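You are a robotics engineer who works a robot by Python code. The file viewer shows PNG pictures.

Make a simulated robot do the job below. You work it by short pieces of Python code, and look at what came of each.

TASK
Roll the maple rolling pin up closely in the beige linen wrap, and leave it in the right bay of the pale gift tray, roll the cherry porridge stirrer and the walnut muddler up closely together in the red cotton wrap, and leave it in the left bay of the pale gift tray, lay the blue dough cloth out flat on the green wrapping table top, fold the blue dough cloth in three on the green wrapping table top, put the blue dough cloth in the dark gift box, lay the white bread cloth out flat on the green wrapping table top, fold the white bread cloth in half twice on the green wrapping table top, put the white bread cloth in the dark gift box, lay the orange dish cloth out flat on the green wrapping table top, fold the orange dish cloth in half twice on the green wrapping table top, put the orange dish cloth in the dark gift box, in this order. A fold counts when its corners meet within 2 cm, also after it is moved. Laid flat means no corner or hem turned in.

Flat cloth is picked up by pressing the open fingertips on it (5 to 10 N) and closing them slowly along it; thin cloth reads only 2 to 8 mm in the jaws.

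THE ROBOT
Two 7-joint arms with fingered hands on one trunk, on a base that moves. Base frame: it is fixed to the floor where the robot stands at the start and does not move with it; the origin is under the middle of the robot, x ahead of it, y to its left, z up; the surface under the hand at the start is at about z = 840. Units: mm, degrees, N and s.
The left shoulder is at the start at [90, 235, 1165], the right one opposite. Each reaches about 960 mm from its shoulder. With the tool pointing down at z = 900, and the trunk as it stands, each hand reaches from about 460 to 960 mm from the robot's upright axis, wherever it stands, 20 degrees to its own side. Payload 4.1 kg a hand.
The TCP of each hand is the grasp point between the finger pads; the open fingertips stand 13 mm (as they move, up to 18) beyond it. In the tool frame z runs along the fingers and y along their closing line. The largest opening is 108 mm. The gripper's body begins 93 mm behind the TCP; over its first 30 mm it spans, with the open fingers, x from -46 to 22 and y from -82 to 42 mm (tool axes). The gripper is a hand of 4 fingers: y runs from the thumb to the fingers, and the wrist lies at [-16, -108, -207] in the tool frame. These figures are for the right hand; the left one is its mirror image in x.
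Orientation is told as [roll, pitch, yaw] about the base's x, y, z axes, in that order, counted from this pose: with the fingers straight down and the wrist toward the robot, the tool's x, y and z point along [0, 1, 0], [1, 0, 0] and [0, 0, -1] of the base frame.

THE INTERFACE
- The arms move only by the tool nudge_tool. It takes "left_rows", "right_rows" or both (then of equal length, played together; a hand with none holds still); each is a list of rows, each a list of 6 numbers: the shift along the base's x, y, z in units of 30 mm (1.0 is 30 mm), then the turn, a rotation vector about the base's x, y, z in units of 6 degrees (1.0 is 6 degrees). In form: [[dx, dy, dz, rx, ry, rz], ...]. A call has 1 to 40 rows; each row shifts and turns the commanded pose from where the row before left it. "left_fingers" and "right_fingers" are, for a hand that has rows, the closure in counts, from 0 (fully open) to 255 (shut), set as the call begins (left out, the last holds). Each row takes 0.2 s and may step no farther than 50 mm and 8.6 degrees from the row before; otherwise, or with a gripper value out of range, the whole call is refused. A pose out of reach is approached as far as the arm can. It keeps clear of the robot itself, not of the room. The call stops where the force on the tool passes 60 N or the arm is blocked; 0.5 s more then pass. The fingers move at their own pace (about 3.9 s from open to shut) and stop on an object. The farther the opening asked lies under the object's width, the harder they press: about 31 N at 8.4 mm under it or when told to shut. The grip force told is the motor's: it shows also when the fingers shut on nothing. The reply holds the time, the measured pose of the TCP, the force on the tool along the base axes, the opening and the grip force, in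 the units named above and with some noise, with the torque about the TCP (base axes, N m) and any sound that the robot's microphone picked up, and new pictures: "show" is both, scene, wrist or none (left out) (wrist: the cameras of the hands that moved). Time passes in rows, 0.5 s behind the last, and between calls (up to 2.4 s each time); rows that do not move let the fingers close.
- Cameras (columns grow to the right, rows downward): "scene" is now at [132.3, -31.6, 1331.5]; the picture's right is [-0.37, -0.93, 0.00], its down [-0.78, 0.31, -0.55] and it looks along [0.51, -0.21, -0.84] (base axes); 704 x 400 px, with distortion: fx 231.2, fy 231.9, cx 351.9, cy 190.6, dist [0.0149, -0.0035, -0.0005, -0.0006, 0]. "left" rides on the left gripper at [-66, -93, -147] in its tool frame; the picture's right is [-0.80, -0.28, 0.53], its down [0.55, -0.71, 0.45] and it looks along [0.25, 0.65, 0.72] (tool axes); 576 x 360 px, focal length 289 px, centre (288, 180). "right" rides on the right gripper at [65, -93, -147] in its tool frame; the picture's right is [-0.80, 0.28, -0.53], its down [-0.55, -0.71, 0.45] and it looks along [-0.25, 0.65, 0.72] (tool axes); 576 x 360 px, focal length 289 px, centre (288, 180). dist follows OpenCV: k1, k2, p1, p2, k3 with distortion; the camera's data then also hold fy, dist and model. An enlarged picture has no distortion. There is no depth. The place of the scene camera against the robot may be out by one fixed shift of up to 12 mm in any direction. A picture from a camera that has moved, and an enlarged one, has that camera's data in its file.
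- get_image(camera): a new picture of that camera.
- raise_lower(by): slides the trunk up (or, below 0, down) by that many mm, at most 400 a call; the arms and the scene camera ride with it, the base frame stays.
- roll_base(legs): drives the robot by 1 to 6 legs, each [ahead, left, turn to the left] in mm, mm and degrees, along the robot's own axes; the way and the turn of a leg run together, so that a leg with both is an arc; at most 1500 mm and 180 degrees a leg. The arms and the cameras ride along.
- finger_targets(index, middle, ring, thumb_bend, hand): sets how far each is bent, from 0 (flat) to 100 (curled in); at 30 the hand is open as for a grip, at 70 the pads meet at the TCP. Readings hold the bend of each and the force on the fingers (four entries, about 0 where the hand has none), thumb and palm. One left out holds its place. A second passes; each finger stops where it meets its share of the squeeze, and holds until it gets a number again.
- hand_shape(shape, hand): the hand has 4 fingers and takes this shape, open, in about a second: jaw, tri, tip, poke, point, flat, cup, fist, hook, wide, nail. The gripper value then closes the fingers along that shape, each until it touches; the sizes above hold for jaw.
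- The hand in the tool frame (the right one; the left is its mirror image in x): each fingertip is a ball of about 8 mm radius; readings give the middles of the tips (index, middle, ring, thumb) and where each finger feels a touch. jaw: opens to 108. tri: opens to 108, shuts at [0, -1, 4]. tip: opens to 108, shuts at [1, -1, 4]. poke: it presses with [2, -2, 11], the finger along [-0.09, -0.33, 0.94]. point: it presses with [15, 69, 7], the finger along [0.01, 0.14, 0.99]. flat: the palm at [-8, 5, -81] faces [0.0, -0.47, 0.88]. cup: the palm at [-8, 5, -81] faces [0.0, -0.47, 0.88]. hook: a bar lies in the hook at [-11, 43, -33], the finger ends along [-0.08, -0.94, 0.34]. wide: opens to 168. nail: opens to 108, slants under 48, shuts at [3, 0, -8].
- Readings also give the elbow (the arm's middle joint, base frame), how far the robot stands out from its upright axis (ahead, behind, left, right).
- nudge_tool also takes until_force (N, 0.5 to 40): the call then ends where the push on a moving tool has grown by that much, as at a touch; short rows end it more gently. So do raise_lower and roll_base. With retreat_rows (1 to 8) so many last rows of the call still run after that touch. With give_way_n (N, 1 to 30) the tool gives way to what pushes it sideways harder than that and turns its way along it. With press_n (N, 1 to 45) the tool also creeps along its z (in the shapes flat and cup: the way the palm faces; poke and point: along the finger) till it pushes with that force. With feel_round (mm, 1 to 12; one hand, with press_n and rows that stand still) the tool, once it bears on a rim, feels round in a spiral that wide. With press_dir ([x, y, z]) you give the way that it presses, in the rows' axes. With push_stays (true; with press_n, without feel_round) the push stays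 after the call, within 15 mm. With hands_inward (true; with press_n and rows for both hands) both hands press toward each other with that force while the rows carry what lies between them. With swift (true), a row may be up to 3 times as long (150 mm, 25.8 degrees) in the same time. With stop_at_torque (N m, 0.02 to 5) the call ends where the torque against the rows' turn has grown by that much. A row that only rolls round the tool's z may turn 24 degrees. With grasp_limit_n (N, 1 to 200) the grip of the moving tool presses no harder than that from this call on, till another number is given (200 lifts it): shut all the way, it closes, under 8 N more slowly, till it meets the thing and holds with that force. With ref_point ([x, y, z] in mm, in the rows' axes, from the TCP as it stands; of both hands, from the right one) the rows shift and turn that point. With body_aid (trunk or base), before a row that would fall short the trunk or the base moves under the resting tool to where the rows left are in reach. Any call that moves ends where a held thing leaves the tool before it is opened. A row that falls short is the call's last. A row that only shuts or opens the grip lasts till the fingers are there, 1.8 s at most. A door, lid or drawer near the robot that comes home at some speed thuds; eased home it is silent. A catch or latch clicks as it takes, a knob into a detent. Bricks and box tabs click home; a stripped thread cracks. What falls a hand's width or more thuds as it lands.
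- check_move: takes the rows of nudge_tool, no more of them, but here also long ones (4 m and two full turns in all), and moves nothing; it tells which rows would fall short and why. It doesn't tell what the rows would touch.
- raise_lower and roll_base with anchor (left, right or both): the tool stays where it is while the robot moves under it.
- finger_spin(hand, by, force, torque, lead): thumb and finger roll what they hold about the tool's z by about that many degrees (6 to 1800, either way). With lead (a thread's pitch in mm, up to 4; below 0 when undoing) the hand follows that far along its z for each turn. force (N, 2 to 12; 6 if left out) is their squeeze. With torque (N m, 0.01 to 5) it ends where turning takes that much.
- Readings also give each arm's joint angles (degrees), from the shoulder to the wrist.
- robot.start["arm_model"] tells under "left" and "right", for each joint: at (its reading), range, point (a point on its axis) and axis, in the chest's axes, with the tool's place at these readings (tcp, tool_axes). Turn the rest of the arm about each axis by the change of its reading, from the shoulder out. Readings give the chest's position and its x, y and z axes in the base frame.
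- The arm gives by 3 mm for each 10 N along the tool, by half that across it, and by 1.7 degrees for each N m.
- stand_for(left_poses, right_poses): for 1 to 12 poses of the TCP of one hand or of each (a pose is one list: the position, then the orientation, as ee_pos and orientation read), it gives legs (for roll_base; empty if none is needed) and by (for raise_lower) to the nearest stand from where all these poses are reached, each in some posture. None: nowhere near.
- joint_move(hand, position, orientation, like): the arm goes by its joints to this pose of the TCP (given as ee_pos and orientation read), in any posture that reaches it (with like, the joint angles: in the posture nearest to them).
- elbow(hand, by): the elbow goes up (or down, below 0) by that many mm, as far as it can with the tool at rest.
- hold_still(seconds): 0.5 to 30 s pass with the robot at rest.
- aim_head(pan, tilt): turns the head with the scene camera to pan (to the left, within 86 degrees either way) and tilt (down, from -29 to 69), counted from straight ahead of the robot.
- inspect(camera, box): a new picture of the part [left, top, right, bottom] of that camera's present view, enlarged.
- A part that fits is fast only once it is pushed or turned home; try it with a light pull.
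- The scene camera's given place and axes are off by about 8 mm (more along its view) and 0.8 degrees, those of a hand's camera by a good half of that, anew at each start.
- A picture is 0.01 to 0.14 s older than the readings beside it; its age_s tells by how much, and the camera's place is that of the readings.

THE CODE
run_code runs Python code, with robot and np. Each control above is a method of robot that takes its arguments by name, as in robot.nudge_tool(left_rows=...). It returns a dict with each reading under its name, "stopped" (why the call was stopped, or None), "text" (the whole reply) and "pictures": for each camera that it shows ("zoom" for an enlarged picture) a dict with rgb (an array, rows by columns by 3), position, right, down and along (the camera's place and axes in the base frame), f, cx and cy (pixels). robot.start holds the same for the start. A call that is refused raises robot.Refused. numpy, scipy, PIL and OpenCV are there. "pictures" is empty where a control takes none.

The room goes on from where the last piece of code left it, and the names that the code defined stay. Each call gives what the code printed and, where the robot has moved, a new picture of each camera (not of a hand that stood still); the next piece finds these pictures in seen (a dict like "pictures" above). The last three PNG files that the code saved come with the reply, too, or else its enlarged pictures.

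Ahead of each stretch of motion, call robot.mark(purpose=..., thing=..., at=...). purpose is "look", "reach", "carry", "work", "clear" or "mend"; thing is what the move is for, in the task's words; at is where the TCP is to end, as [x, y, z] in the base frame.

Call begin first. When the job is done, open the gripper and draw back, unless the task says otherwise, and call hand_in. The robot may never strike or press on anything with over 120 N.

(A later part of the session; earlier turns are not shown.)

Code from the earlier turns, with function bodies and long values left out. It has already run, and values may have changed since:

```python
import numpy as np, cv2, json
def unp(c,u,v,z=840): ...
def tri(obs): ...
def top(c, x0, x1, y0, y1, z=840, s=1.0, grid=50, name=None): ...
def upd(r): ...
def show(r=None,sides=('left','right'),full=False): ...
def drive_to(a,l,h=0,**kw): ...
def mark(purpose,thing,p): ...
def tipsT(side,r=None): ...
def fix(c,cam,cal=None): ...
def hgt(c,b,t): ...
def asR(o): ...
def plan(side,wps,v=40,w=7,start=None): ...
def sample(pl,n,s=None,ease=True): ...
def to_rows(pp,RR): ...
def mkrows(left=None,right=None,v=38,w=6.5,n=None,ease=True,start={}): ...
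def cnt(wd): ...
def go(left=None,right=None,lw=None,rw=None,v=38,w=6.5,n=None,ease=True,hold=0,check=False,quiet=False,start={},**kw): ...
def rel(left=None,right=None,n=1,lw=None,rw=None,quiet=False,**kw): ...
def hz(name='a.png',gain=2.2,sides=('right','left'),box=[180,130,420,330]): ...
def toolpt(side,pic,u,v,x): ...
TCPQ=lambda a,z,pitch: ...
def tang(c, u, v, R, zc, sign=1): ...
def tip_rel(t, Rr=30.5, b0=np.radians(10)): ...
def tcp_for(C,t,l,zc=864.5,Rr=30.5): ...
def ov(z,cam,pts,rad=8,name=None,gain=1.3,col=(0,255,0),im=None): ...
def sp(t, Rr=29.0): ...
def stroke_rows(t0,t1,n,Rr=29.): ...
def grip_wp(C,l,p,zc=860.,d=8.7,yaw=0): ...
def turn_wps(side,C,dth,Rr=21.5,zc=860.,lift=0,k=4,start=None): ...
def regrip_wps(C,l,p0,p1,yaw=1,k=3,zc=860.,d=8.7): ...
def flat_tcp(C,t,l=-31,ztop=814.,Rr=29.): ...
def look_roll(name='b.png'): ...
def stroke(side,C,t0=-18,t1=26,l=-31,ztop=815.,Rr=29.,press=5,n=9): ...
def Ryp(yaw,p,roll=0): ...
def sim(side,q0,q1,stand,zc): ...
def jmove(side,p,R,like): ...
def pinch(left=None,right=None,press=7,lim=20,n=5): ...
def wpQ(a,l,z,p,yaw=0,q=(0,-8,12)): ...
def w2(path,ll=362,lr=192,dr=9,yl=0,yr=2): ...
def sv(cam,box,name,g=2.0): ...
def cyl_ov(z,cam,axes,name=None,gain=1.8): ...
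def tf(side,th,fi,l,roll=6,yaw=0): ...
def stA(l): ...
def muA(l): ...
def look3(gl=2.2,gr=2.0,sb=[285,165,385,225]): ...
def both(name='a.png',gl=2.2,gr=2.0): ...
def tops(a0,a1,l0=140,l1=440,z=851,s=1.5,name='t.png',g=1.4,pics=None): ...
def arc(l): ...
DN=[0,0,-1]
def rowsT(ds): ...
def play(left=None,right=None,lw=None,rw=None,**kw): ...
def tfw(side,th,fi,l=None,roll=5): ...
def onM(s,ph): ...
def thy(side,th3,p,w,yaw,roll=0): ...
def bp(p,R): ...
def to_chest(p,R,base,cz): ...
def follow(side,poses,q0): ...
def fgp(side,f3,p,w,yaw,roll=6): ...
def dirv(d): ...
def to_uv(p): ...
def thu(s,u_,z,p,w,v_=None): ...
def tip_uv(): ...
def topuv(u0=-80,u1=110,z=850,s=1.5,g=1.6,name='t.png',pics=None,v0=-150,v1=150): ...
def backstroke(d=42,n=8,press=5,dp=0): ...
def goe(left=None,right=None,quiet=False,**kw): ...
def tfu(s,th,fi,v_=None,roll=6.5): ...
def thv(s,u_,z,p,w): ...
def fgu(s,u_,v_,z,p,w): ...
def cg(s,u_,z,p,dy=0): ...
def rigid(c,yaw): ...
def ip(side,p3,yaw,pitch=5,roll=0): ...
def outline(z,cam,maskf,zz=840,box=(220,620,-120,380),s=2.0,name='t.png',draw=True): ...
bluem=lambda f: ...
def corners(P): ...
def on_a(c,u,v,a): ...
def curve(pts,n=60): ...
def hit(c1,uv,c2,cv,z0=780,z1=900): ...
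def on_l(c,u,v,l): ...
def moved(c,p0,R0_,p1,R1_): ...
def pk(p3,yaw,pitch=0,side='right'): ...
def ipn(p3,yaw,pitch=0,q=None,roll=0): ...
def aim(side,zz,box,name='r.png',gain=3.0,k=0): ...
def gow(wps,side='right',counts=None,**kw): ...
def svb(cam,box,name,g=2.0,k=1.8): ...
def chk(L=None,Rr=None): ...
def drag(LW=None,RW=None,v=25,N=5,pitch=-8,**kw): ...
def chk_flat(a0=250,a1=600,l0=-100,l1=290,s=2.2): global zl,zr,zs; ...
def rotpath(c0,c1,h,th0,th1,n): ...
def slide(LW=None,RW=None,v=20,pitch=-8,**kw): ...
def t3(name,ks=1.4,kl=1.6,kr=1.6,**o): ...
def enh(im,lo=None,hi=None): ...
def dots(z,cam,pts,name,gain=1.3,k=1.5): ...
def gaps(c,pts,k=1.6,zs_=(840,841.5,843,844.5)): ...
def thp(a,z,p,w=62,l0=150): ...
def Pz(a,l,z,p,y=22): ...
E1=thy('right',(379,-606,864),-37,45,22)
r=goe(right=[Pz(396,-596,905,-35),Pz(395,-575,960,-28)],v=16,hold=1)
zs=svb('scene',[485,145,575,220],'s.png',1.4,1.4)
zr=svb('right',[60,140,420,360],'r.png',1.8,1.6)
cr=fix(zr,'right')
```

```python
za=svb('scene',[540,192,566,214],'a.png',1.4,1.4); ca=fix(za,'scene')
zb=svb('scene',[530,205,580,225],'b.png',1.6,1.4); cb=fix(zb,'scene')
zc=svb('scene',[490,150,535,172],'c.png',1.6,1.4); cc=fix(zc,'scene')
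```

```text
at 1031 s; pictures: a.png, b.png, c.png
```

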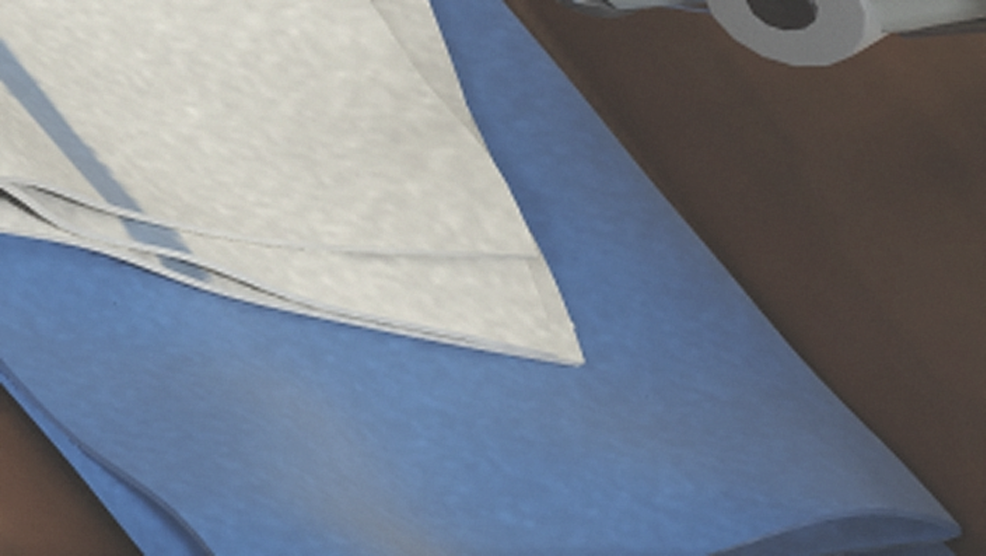

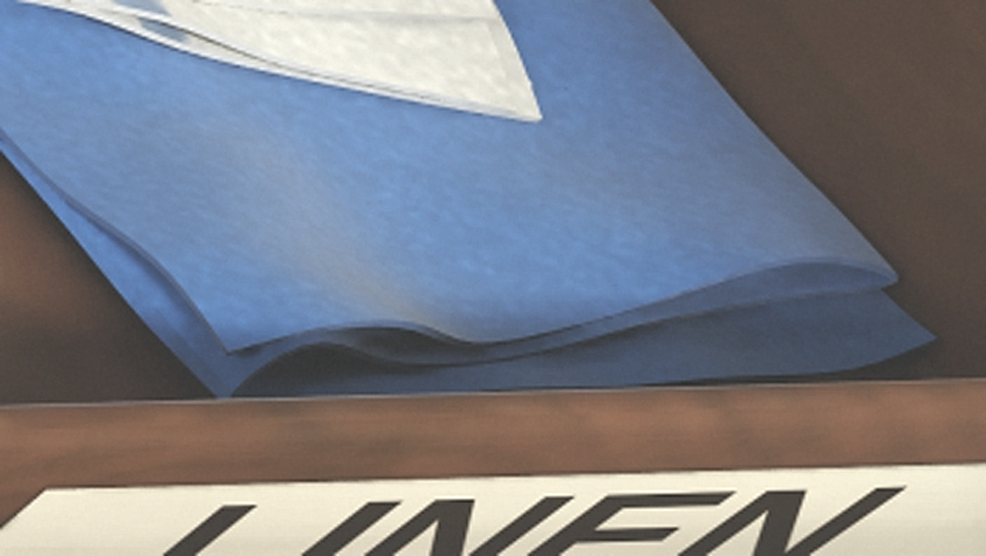

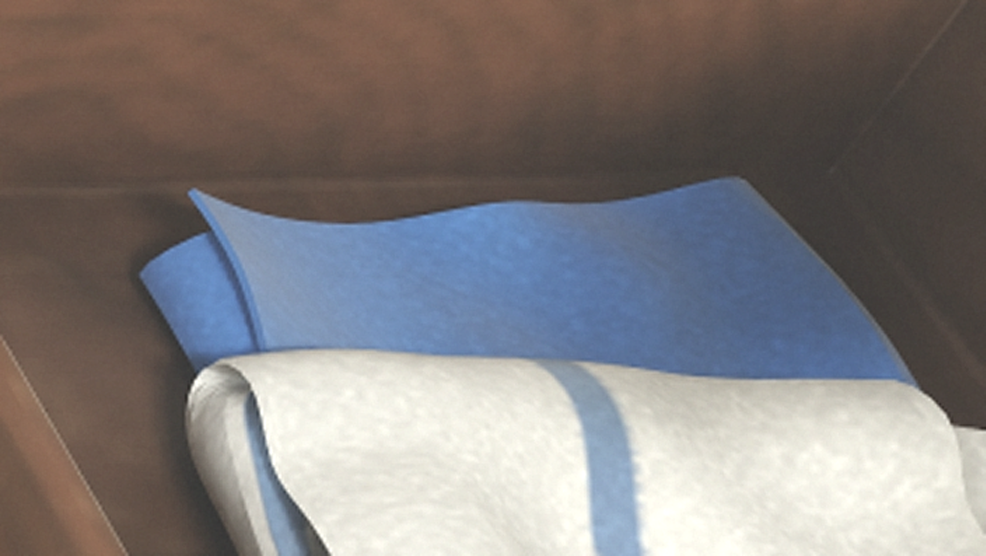

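```python
za=svb('scene',[548,198,562,210],'a.png',1.4,1.4); ca2=fix(za,'scene')
Q=gaps(ca,[(580,366),(584,361),(563,358),(535,257)],k=1.4,zs_=(851,852.5,854,855.5))
Q=gaps(ca,[(580,366),(584,361),(563,358),(535,257)],k=1.4,zs_=(851,852.5,854,858))
print('blue near-left',);gaps(cb,[(224,399),(229,352)],k=1.4,zs_=(846,851))
print('blue near-right',);gaps(cb,[(935,337),(897,279)],k=1.4,zs_=(846,851))
print('blue far-left',);gaps(cc,[(140,274),(191,190)],k=1.4,zs_=(847,856));gaps(cc,[(140,274),(191,190)],k=1.4,zs_=(847,850))
print(unp(cr,528/1.6,208/1.6,855), tri([(cc,191/1.4,190/1.4),(cr,528/1.6,208/1.6)]))
```

```text
[[368.2, -648.1], [368.0, -647.5], [367.5, -643.2], [384.3, -647.4]]
{'1-2': 1.6, '1-3': 5.8, '1-4': 16.8, '2-3': 4.6, '2-4': 16.6, '3-4': 17.4}
[[368.2, -648.1], [368.0, -647.5], [367.5, -643.2], [382.5, -644.7]]
{'1-2': 1.6, '1-3': 5.8, '1-4': 16.3, '2-3': 4.6, '2-4': 15.7, '3-4': 15.6}
blue near-left
[[322.0, -579.7], [327.0, -579.8]]
{'1-2': 7.0}
blue near-right
[[333.0, -691.2], [340.0, -686.0]]
{'1-2': 10.0}
blue far-left
[[574.3, -544.4], [585.5, -553.2]]
{'1-2': 16.9}
[[574.3, -544.4], [592.0, -558.7]]
{'1-2': 23.0}
[ 593.761748   -543.83931975  855.        ] (array([ 576.08333753, -545.18367039,  864.44329153]), [array([-0.5,  0.7]), array([ 0.2, -0.1])])
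at 1031 s; pictures: a.png
```

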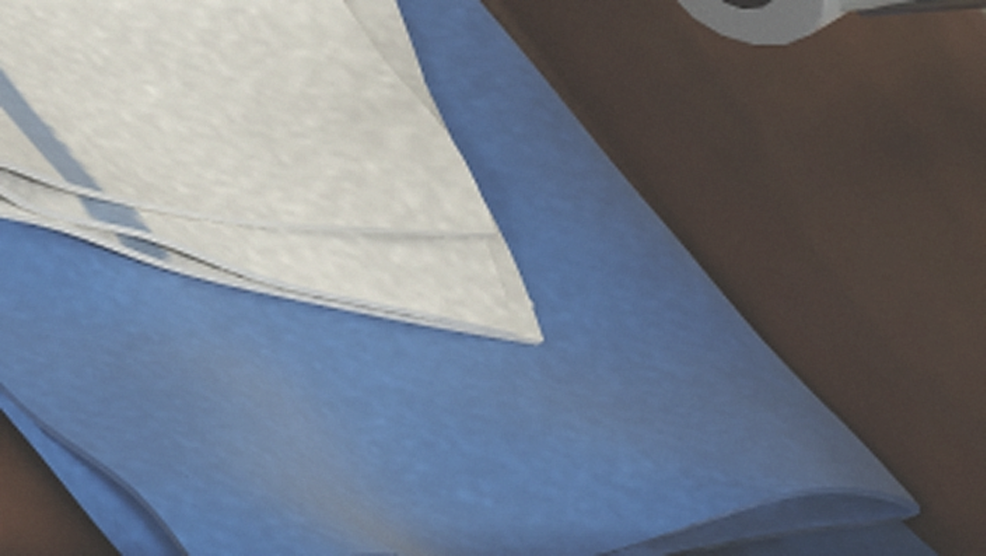

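```python
zs=svb('scene',[210,125,285,172],'s.png',1.3,1.4); cs_far=fix(zs,'scene'); zs_far=zs
zl=svb('left',[60,280,220,360],'l.png',2.0,1.6)
```

```text
at 1031 s; pictures: s.png, l.png
```

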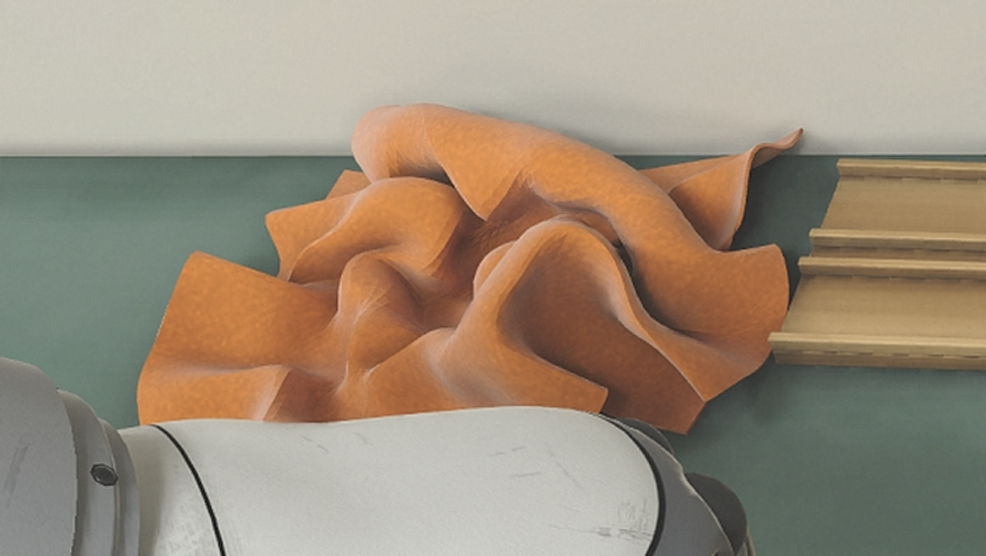

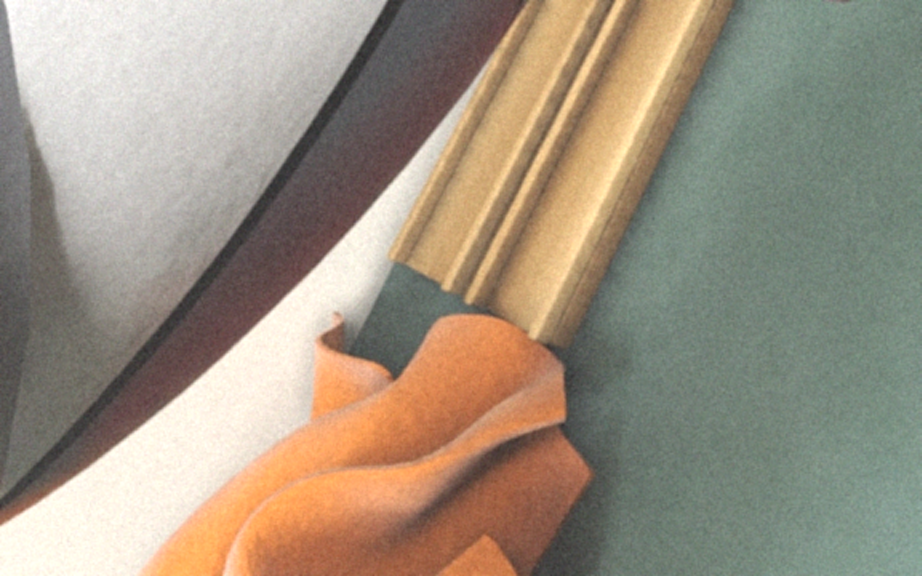

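```python
W=[Pz(395,-480,1000,-18,28),ip('right',(420,-190,990),40,-8)]
chk(None,W)
mark('clear','white bread cloth',W[-1][0])
r=goe(right=W,v=38)
r=upd(robot.hand_shape(shape='point',hand='right'))
mark('reach','orange dish cloth',(420,150,990))
r=drive_to(-195,310,0)
show(full=True)
zs=svb('scene',[290,128,365,182],'s.png',1.3,1.4); cs=fix(zs,'scene')
```

```text
every row is in reach
right pos [ 378.3 -244.5  978.8] ori [ 0.  -7.8 40.1] F [-0.5 -2.4  1.2] w 44.7 gf 0.1 ff [0.1, 0.0, 0.0, 0.0, 0.0, 0.1]
  | right joints allow a turn about the tool's z of: [120.0, -360.0]
  | stops so far: 1
base [-192.8  316.    -0.4]
left pos [307.  517.  968.3] ori [ -0.   -7.5 -55.3] F [-1.7 -0.1  1.6] w 103.7 gf 0.2 ff [0.1, 0.0, 0.0, 0.0, 0.0, 0.1]
   q [89.2, 82.9, -124.9, 132.1, 6.3, -10.7, 74.0] elbow [  86.  876. 1344.] tips [[333.4, 454.4, 976.8], [306.8, 536.4, 1026.8], [317.3, 548.4, 1035.0], [314.8, 486.4, 1002.4]]
right pos [381.6  88.5 979.5] ori [ 0.  -7.8 39.8] F [ 0.2 -1.1  0.7] w 0.0 gf 0.1 ff [0.1, 0.0, 0.1, 0.0, 0.0, 0.1]
   q [82.8, 80.6, -111.1, 126.9, 23.6, -20.4, 69.7] elbow [  89. -245. 1324.] tips [[423.9, 143.2, 989.4], [376.9, 70.8, 1038.1], [383.7, 54.4, 1045.4], [397.4, 115.7, 1012.4]]
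  | stops so far: 1
at 1039 s; pictures: scene, right, left, s.png
```

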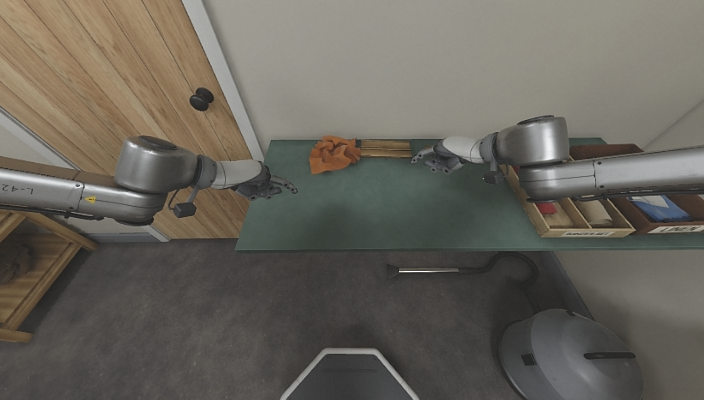

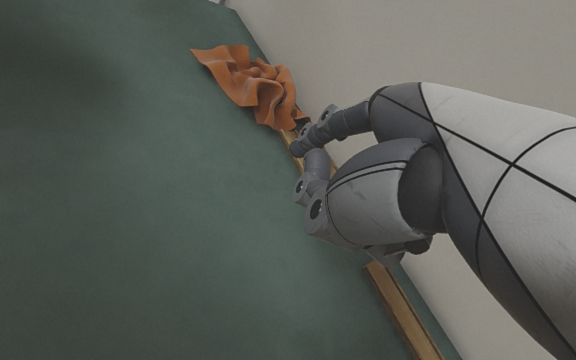

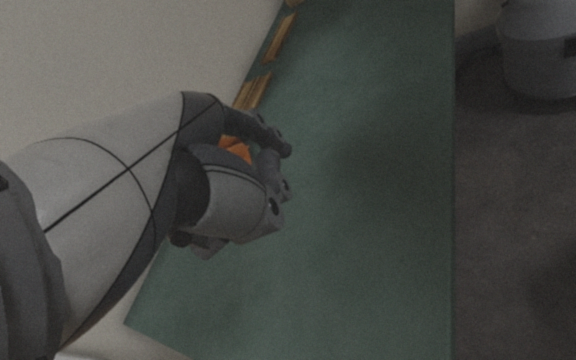

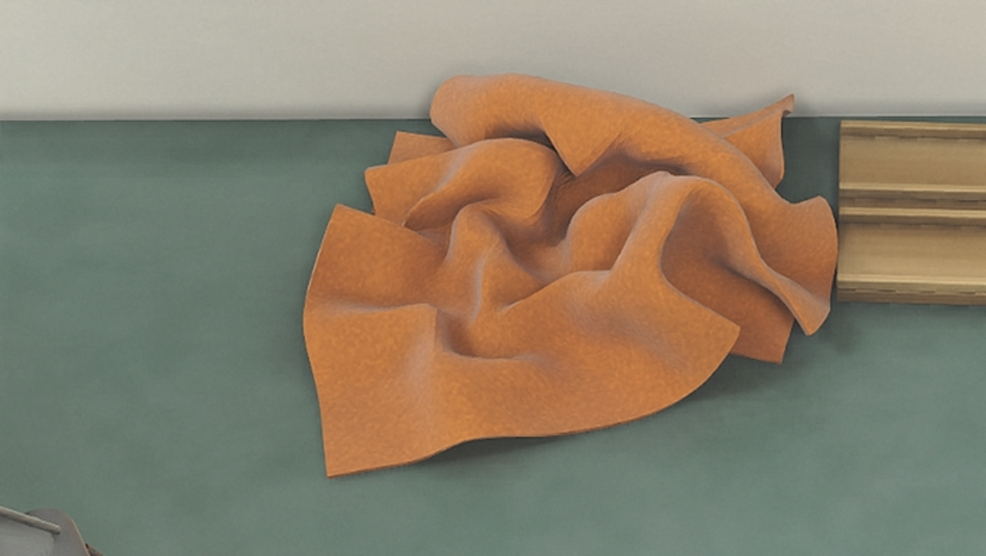

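```python
zr=svb('right',[180,35,320,140],'r.png',1.7,1.6); cr=fix(zr,'right')
zs2=svb('scene',[338,142,368,170],'s.png',1.5,1.4)
```

```text
at 1039 s; pictures: r.png, s.png
```

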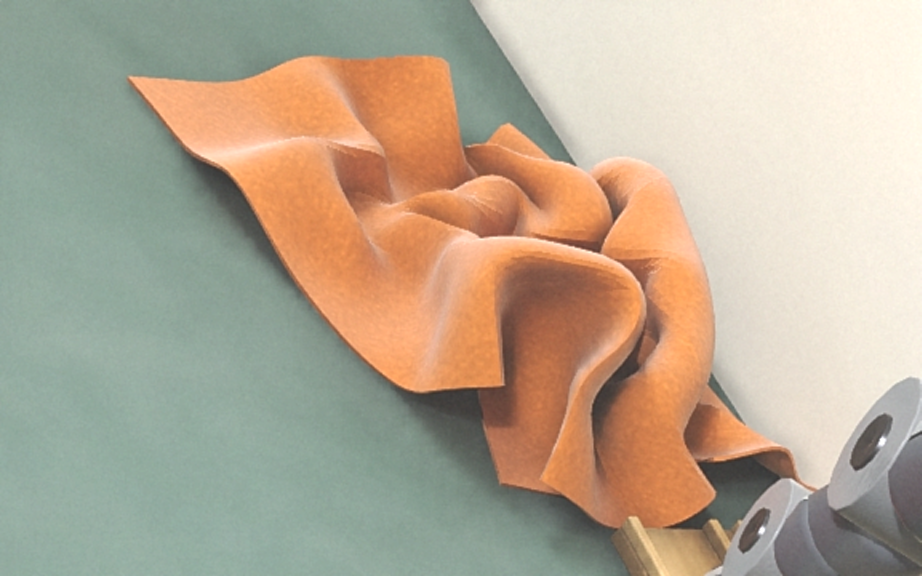

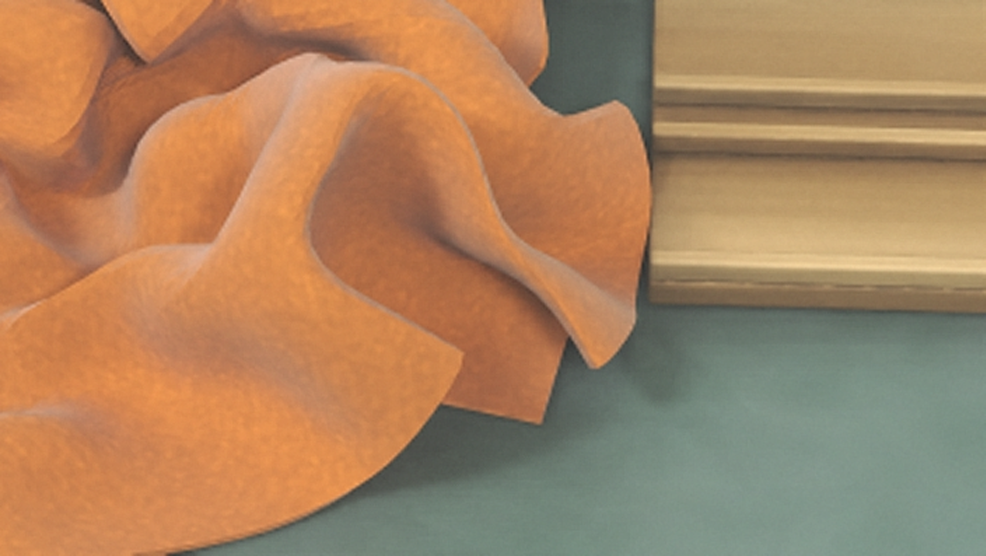

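```python
A_=t3('A',s=(328,476),r=(128,76)); B_=t3('B',s=(782,362),r=(499,484))
t3('pleat',s=(740,326),r=(503,386)); t3('right pleat',s=(810,335),r=(542,479)); t3('hem wave',s=(470,439),r=(222,168))
t3('left fold',s=(338,204),r=(447,62)); t3('far-left',s=(397,131),r=(508,123)); t3('top',s=(660,172),r=(610,256))
for uv in [(794,318),(730,354)]: print(unp(cs,uv[0]/1.4,uv[1]/1.4,841).round())
top(cs,490,720,250,490,z=841,s=3.5,grid=10,name='t.png');
```

```text
A [522.5 449.5 837.6] [[0.1, -2.9], [-2.7, 1.1]]
B [576.5 294.9 837.3] [[0.2, -1.2], [-1.2, 0.5]]
pleat [570.  309.7 861.7] [[0.4, -2.5], [-2.4, 0.9]]
right pleat [577.3 285.2 850.6] [[0.4, -2.7], [-2.7, 1.0]]
hem wave [527.4 400.9 849.1] [[0.0, -1.0], [-1.0, 0.4]]
left fold [630.4 453.4 864.5] [[0.4, -2.8], [-2.5, 0.9]]
far-left [658.3 436.  864.1] [[-2.1, 14.0], [12.0, -4.8]]
top [613.3 337.7 890.3] [[-0.5, 2.1], [2.1, -0.7]]
[594. 290. 841.]
[576. 313. 841.]
at 1039 s; pictures: t.png
```

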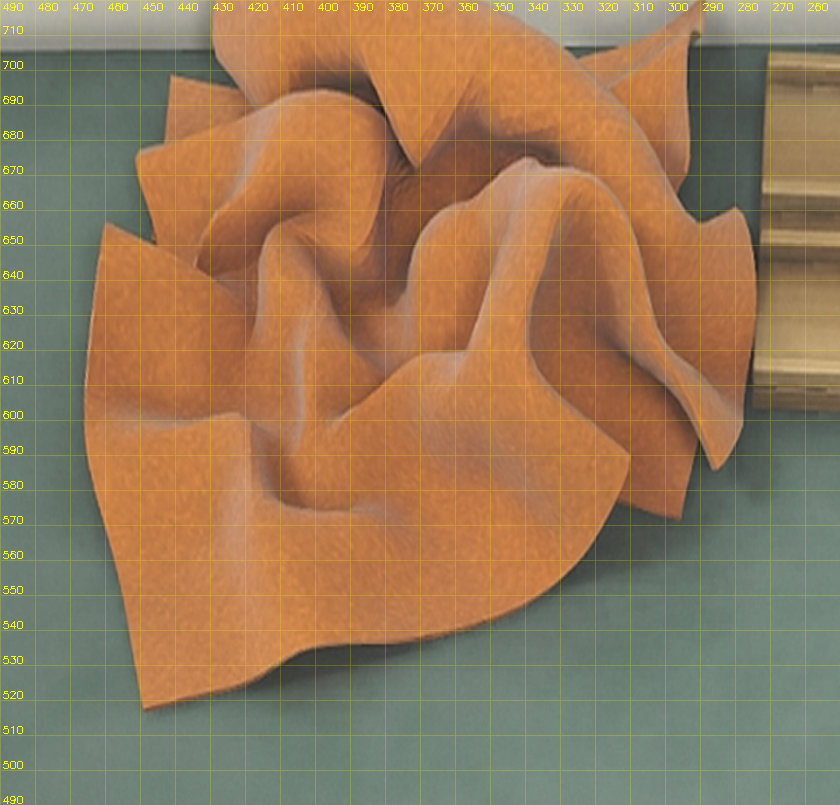

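```python
cv=curve([np.array(p)/1.6 for p in [(542,479),(560,430),(576,380),(612,348),(640,305),(632,275),(600,253)]])
for uv in [(806,331),(790,305),(770,288),(745,272),(720,255)]: print('under edge',hit(cs,np.array(uv)/1.4,cr,cv,838,900))
for uv in [(757,255),(745,215),(715,183)]: print('ridge',hit(cs,np.array(uv)/1.4,cr,cv,838,900))
cv2_=curve([np.array(p)/1.6 for p in [(503,386),(500,320),(497,290),(510,262)]])
for uv in [(720,314),(690,297),(665,275),(662,245)]: print('near pleat',hit(cs,np.array(uv)/1.4,cr,cv2_,838,900))
```

```text
under edge (array([579.6, 286.7, 848.5]), np.float64(3.2))
under edge (array([583.8, 292.4, 857. ]), np.float64(0.1))
under edge (array([589.7, 299.3, 859.5]), np.float64(0.3))
under edge (array([598.5, 308. , 859. ]), np.float64(0.2))
under edge (array([606.8, 316.8, 859.5]), np.float64(0.2))
ridge (array([590. , 304. , 874.5]), np.float64(0.3))
ridge (array([599.2, 308.1, 884.5]), np.float64(0.2))
ridge (array([612.4, 318.5, 887.5]), np.float64(0.2))
near pleat (array([578.2, 316.8, 858. ]), np.float64(0.2))
near pleat (array([578.1, 327.1, 866. ]), np.float64(0.2))
near pleat (array([575.5, 335.4, 878.5]), np.float64(0.2))
near pleat (array([581. , 336.3, 887. ]), np.float64(13.3))
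at 1039 s; pictures: none, as the robot has not moved
```

```python
Lw=[ip('left',(450,448,925),-55,-8),ip('left',(528,439,875),-55,-8),ip('left',(535,437,858),-55,-8)]
Rw=[ip('right',(495,215,925),48,-8),ip('right',(552,265,870),55,-8),ip('right',(563,280,856),55,-8)]
chk(Lw,Rw)
mark('reach','orange dish cloth',Rw[-1][0])
r=goe(left=Lw,right=Rw,v=28,hold=1)
print(tipsT('left')[0].round(1),tipsT('right')[0].round(1))
zr=svb('right',[220,90,360,190],'r.png',1.7,1.6); cr=fix(zr,'right')
zl=svb('left',[220,90,380,200],'l.png',2.0,1.6); cl=fix(zl,'left')
zs=svb('scene',[295,135,375,190],'s.png',1.3,1.4); cs=fix(zs,'scene')
```

```text
every row is in reach
left pos [508.1 500.5 848.1] ori [ -0.2  -8.  -54.9] F [-1.8  0.3  1.6] w 103.7 gf 0.2 ff [0.0, 0.0, 0.1, 0.0, 0.0, 0.1]
right pos [536.2 216.3 846.2] ori [ 0.1 -8.2 54.8] F [ 0.5 -1.4  0.9] w 0.0 gf 0.1 ff [0.0, 0.0, 0.1, 0.0, 0.0, 0.0]
  | left joints allow a turn about the tool's z of: [90.0, -180.0]
  | right joints allow a turn about the tool's z of: [180.0, -60.0]
  | stops so far: 1
[534.5 437.8 857.4] [562.9 279.9 856.5]
at 1042 s; pictures: scene, right, left, r.png, l.png, s.png
```

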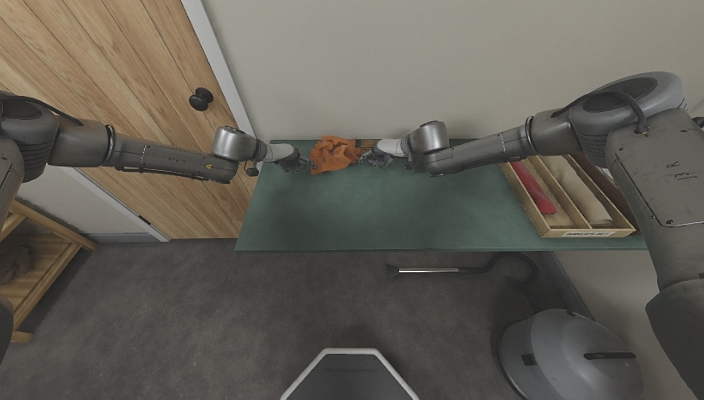

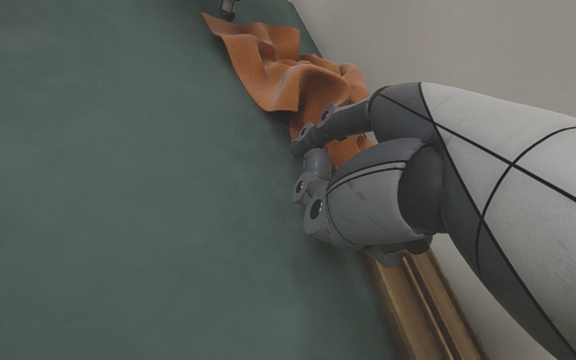

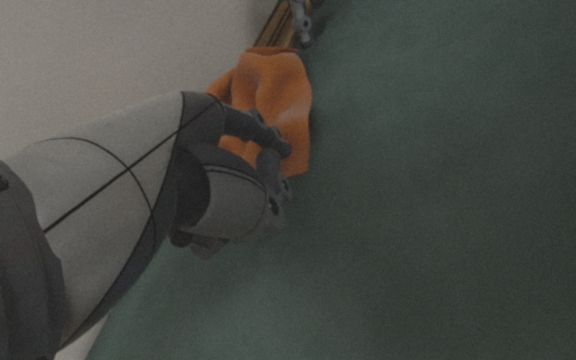

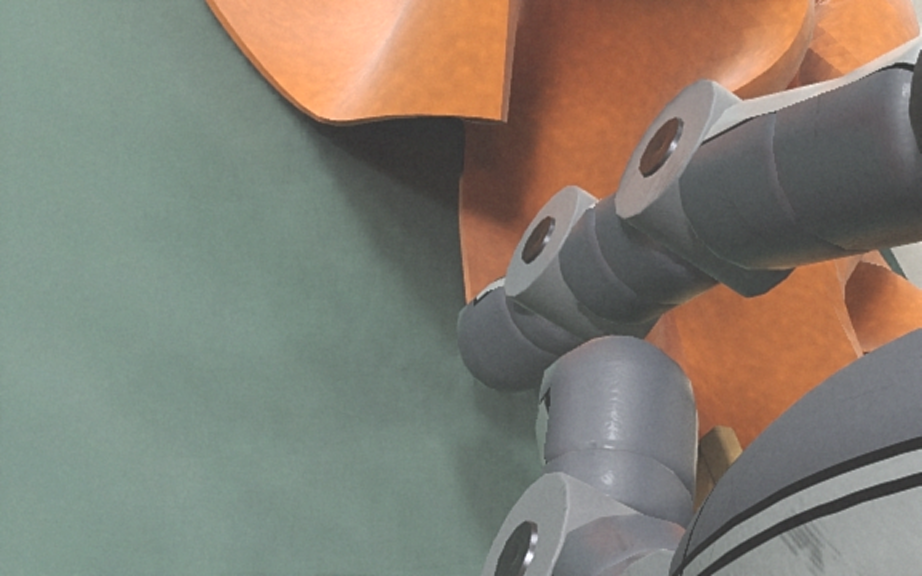

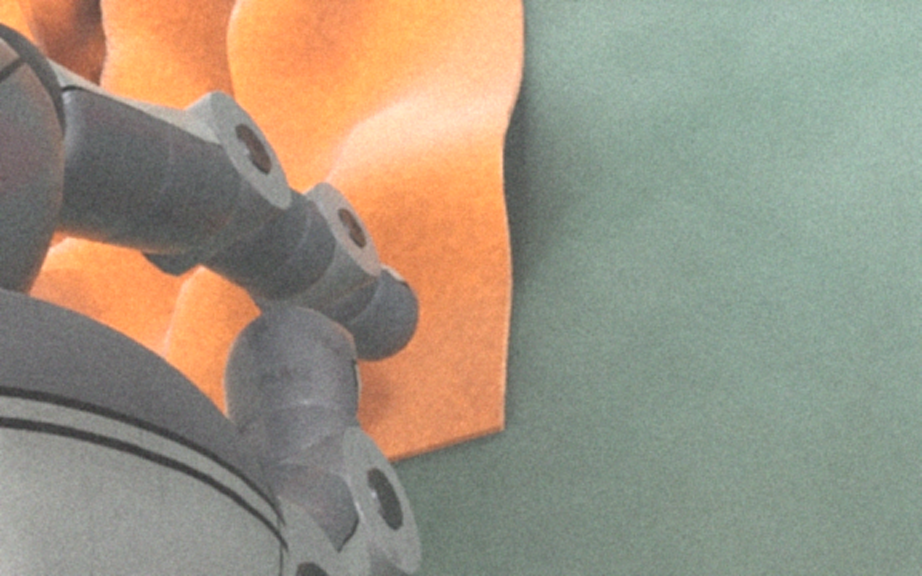

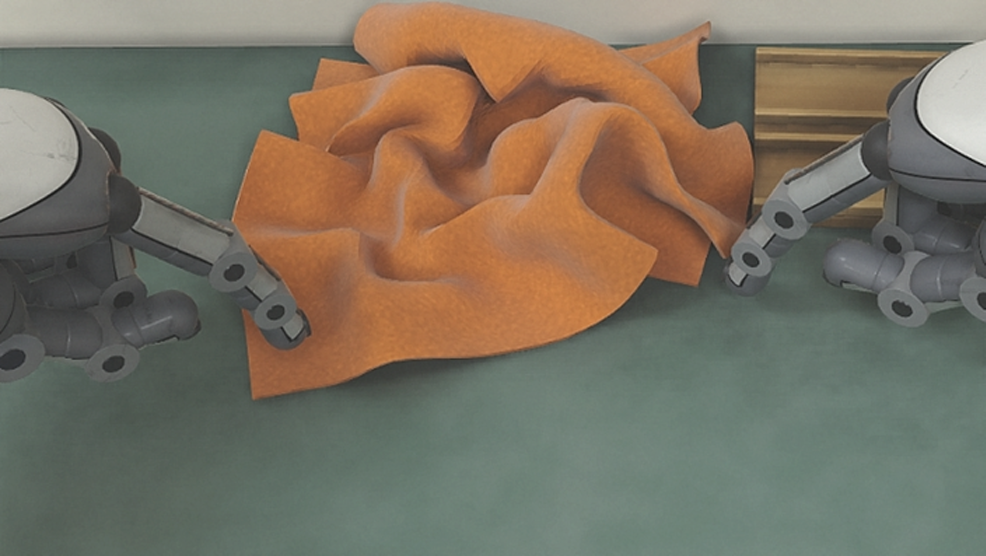

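```python
print(unp(cl,504/1.6,430/1.6,840).round(1), [unp(cr,u/1.6,v/1.6,840).round(1) for u,v in [(466,300),(461,180)]])
Lw=[ip('left',(535,437,855),-55,-8),ip('left',(535,437,852),-55,-8),ip('left',(535,437,849),-55,-8)]
Rw=[ip('right',(572,296,853),55,-8),ip('right',(585,306,851),55,-8),ip('right',(586,306.5,849),55,-8)]
r=goe(left=Lw,right=Rw,v=8,quiet=True)
r=rel(left=(0,0,0),right=(0,0,0),n=5,press_n=5,press_dir=DN)
print(tipsT('left')[0].round(1),tipsT('right')[0].round(1))
zr=svb('right',[220,90,360,190],'r.png',1.7,1.6); cr=fix(zr,'right')
zs=svb('scene',[295,135,375,190],'s.png',1.3,1.4); cs=fix(zs,'scene')
```

```text
[516.1 449.3 840. ] [array([577. , 300.7, 840. ]), array([586.4, 327.2, 840. ])]
left pos [509.2 499.6 838.4] ori [  0.5  -8.3 -55. ] F [-2.6 -0.3  4.3] w 0.0 gf 0.1 ff [0.0, 0.1, 0.1, 0.0, 0.0, 0.1]
right pos [558.7 242.  836.6] ori [ 0.  -8.2 55.2] F [-0.9 -1.1  4.3] w 0.0 gf 0.1 ff [0.5, 0.0, 0.0, 0.1, 0.1, 0.1]
  | left joints allow a turn about the tool's z of: [90.0, -180.0]
  | right joints allow a turn about the tool's z of: [150.0, -40.0]
  | stops so far: 1
[535.9 435.2 848.2] [585.6 306.1 846.4]
at 1045 s; pictures: scene, right, left, r.png, s.png
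```

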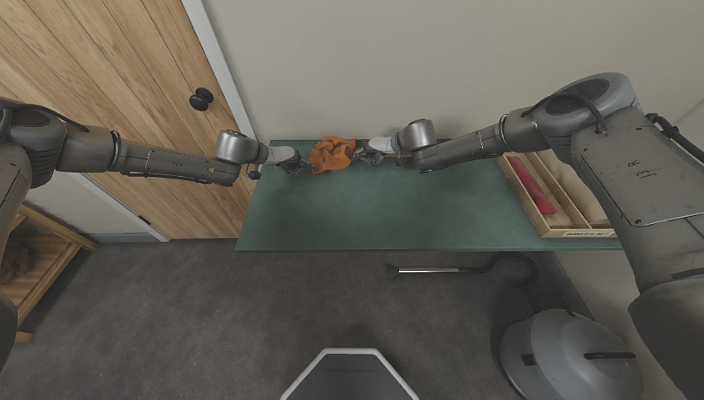

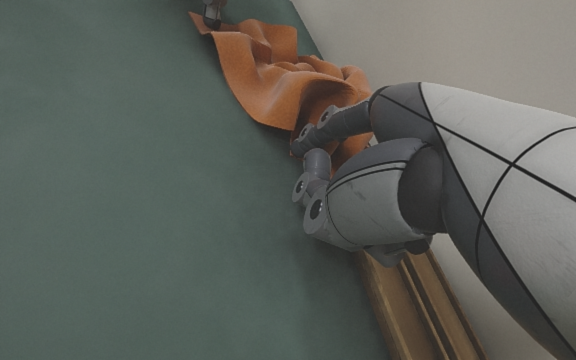

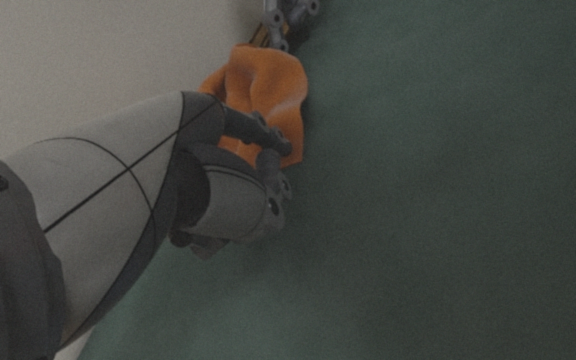

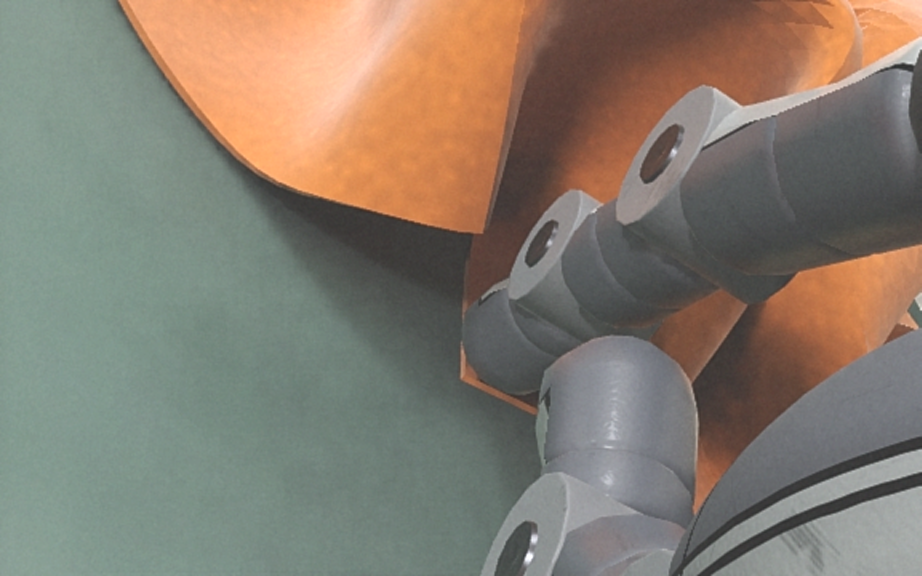

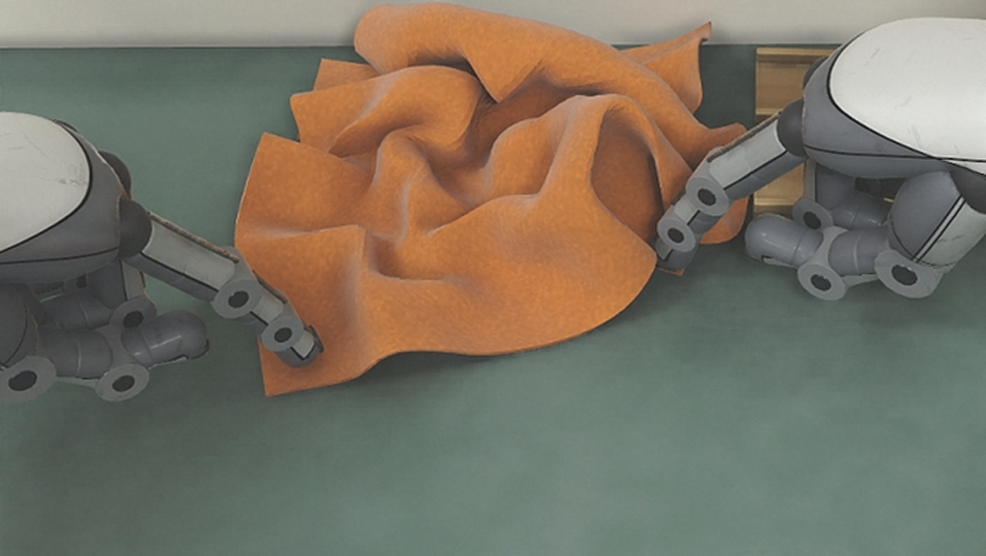

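```python
print(unp(cr,461/1.6,378/1.6,840).round(1))
mark('work','orange dish cloth',ip('right',(480,222,848),55,-8)[0])
r=slide([(490,442,-55),(425,448,-58)],[(540,275,55),(480,222,55)],v=18)
zs=svb('scene',[290,130,400,215],'s.png',1.3,1.4); cs=fix(zs,'scene')
zr=svb('right',[160,0,380,200],'r.png',1.7,1.6); cr=fix(zr,'right')
```

```text
[581.2 302.2 840. ]
left pos [401.  512.8 838.4] ori [ -0.3  -8.3 -57.8] F [ 0.5 -2.   4.7] w 0.0 gf 0.1 ff [0.0, 0.0, 0.1, 0.0, 0.0, 0.0]
right pos [453.1 158.3 836.8] ori [ 0.  -8.3 55.2] F [ 0.9 -0.   2. ] w 103.7 gf 0.1 ff [0.6, 0.1, 0.1, 0.1, 0.1, 0.0]
  | left joints allow a turn about the tool's z of: [300.0, -150.0]
  | right joints allow a turn about the tool's z of: [160.0, -310.0]
  | stops so far: 1
tips [[424.5, 448.2, 848.2], [478.3, 221.7, 846.5]] elbows [[150.0, 841.0, 1224.0], [186.0, -168.0, 1215.0]]
at 1048 s; pictures: scene, right, left, s.png, r.png
```

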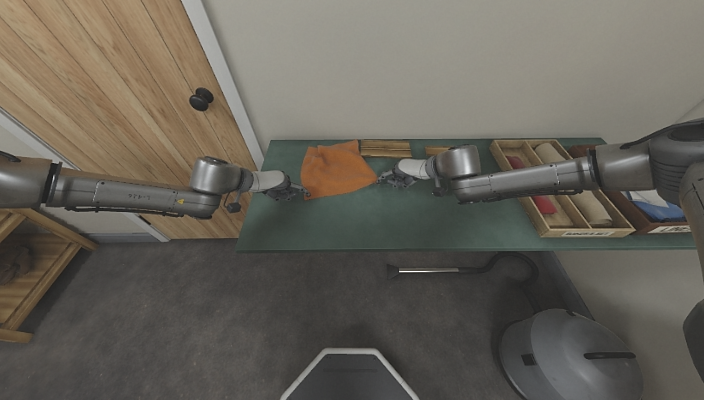

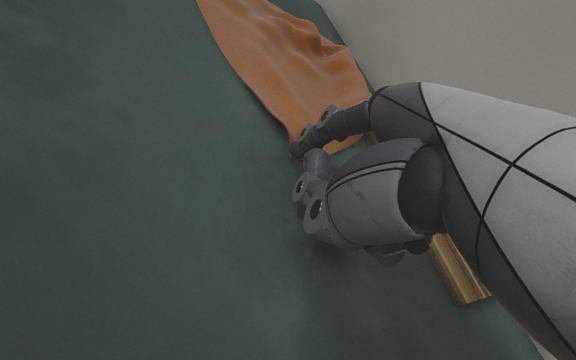

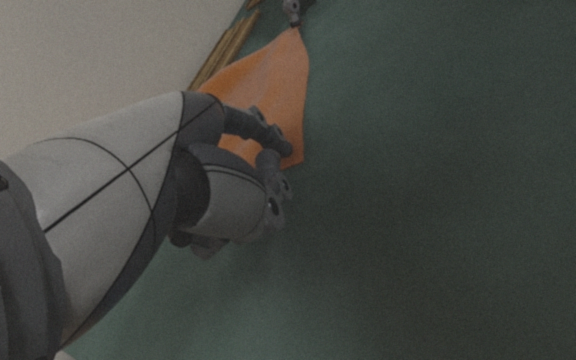

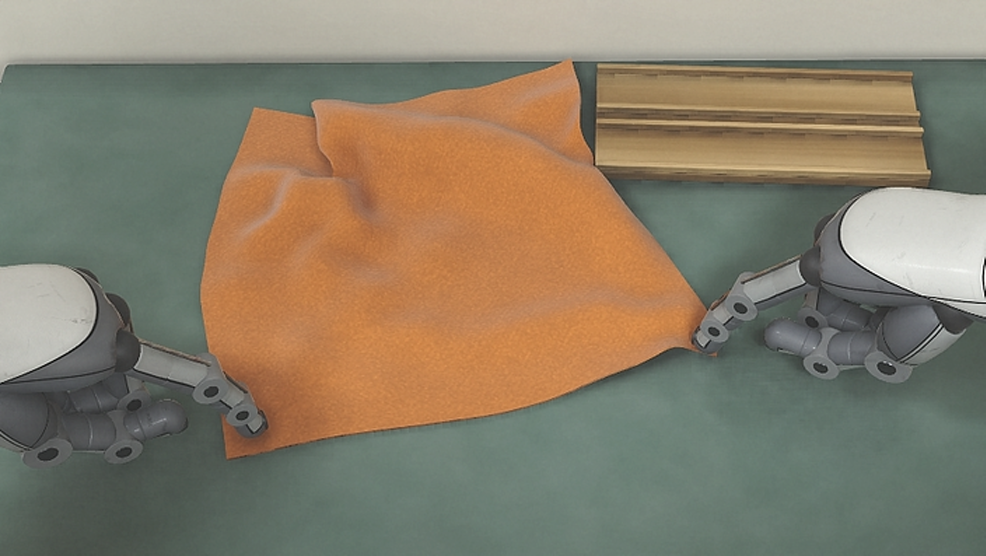

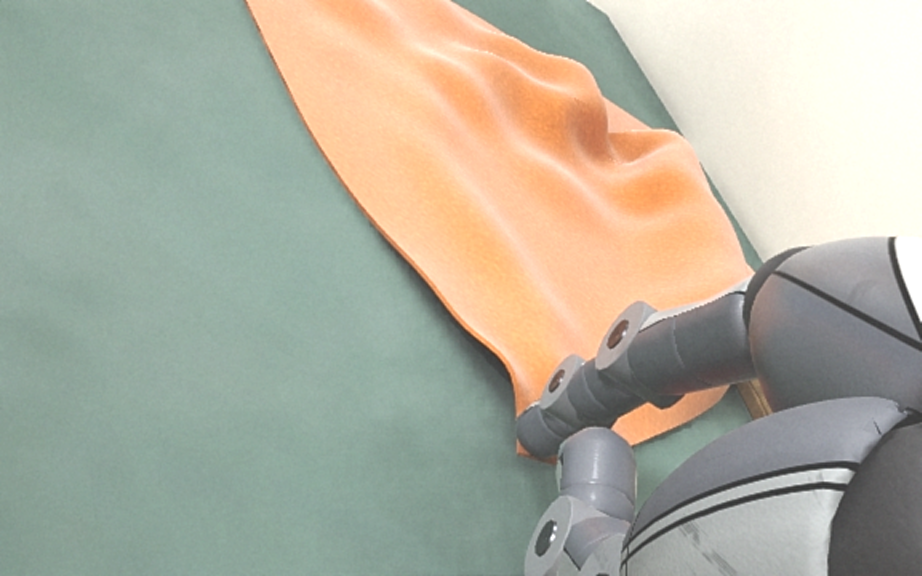

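```python
def plen(c,pts,k,z=840):
    P=np.array([unp(c,u/k,v/k,z) for u,v in pts]); print(P[[0,-1],:2].round(0).tolist(),round(float(np.linalg.norm(np.diff(P,axis=0),axis=1).sum()),1)); return P
plen(cs,[(227,458),(340,435),(500,413),(580,388),(675,348),(718,355)],1.4)
plen(cs,[(227,458),(220,390),(200,295),(210,225),(254,107)],1.4)
plen(cs,[(718,355),(705,308),(596,166),(580,120),(571,61)],1.4)
top(cs,380,720,170,490,z=840,s=2.4,grid=10,name='t.png');
```

```text
[[407.0, 459.0], [472.0, 216.0]] 256.6
[[407.0, 459.0], [666.0, 475.0]] 263.2
[[472.0, 216.0], [708.0, 287.0]] 250.1
at 1048 s; pictures: t.png
```

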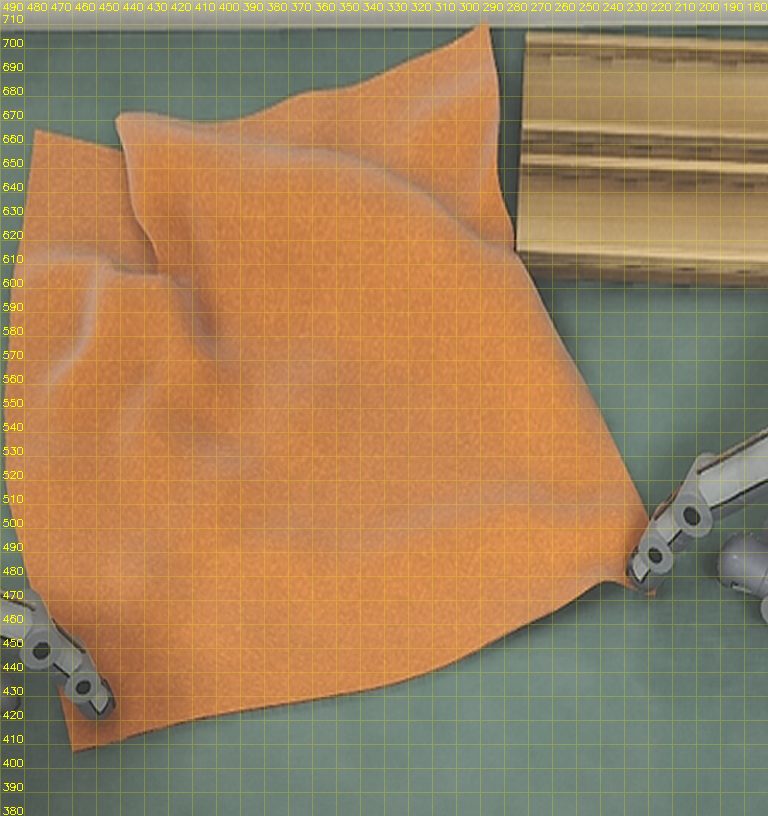

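```python
LW=[(385,449,-58),(330,449,-60),(276,448,-62)]; RW=[(405,211,54),(330,209,54),(264,208,54)]
chk([ip('left',(a,l,848),y,-8) for a,l,y in LW],[ip('right',(a,l,848),y,-8) for a,l,y in RW])
mark('work','orange dish cloth',ip('right',(264,208,848),54,-8)[0])
r=slide(LW,RW,v=22)
zs=svb('scene',[285,155,410,260],'s.png',1.3,1.4); cs=fix(zs,'scene')
zr=svb('right',[160,0,420,200],'r.png',1.7,1.6); cr=fix(zr,'right')
```

```text
every row is in reach
left pos [257.6 514.4 839.1] ori [  0.1  -7.9 -62.1] F [0.2 0.7 5.1] w 103.7 gf 0.1 ff [0.1, 0.0, 0.0, 0.1, 0.0, 0.0]
right pos [236.3 144.1 837. ] ori [-0.2 -7.9 53.7] F [ 1.  -0.1  4.3] w 0.0 gf 0.0 ff [0.9, 0.0, 0.0, 0.1, 0.1, 0.0]
  | left joints allow a turn about the tool's z of: [280.0, -110.0]
  | right joints allow a turn about the tool's z of: [90.0, -300.0]
  | stops so far: 1
tips [[275.6, 448.8, 848.4], [265.2, 207.6, 846.4]] elbows [[71.0, 892.0, 1213.0], [51.0, -261.0, 1166.0]]
at 1051 s; pictures: scene, right, left, s.png, r.png
```

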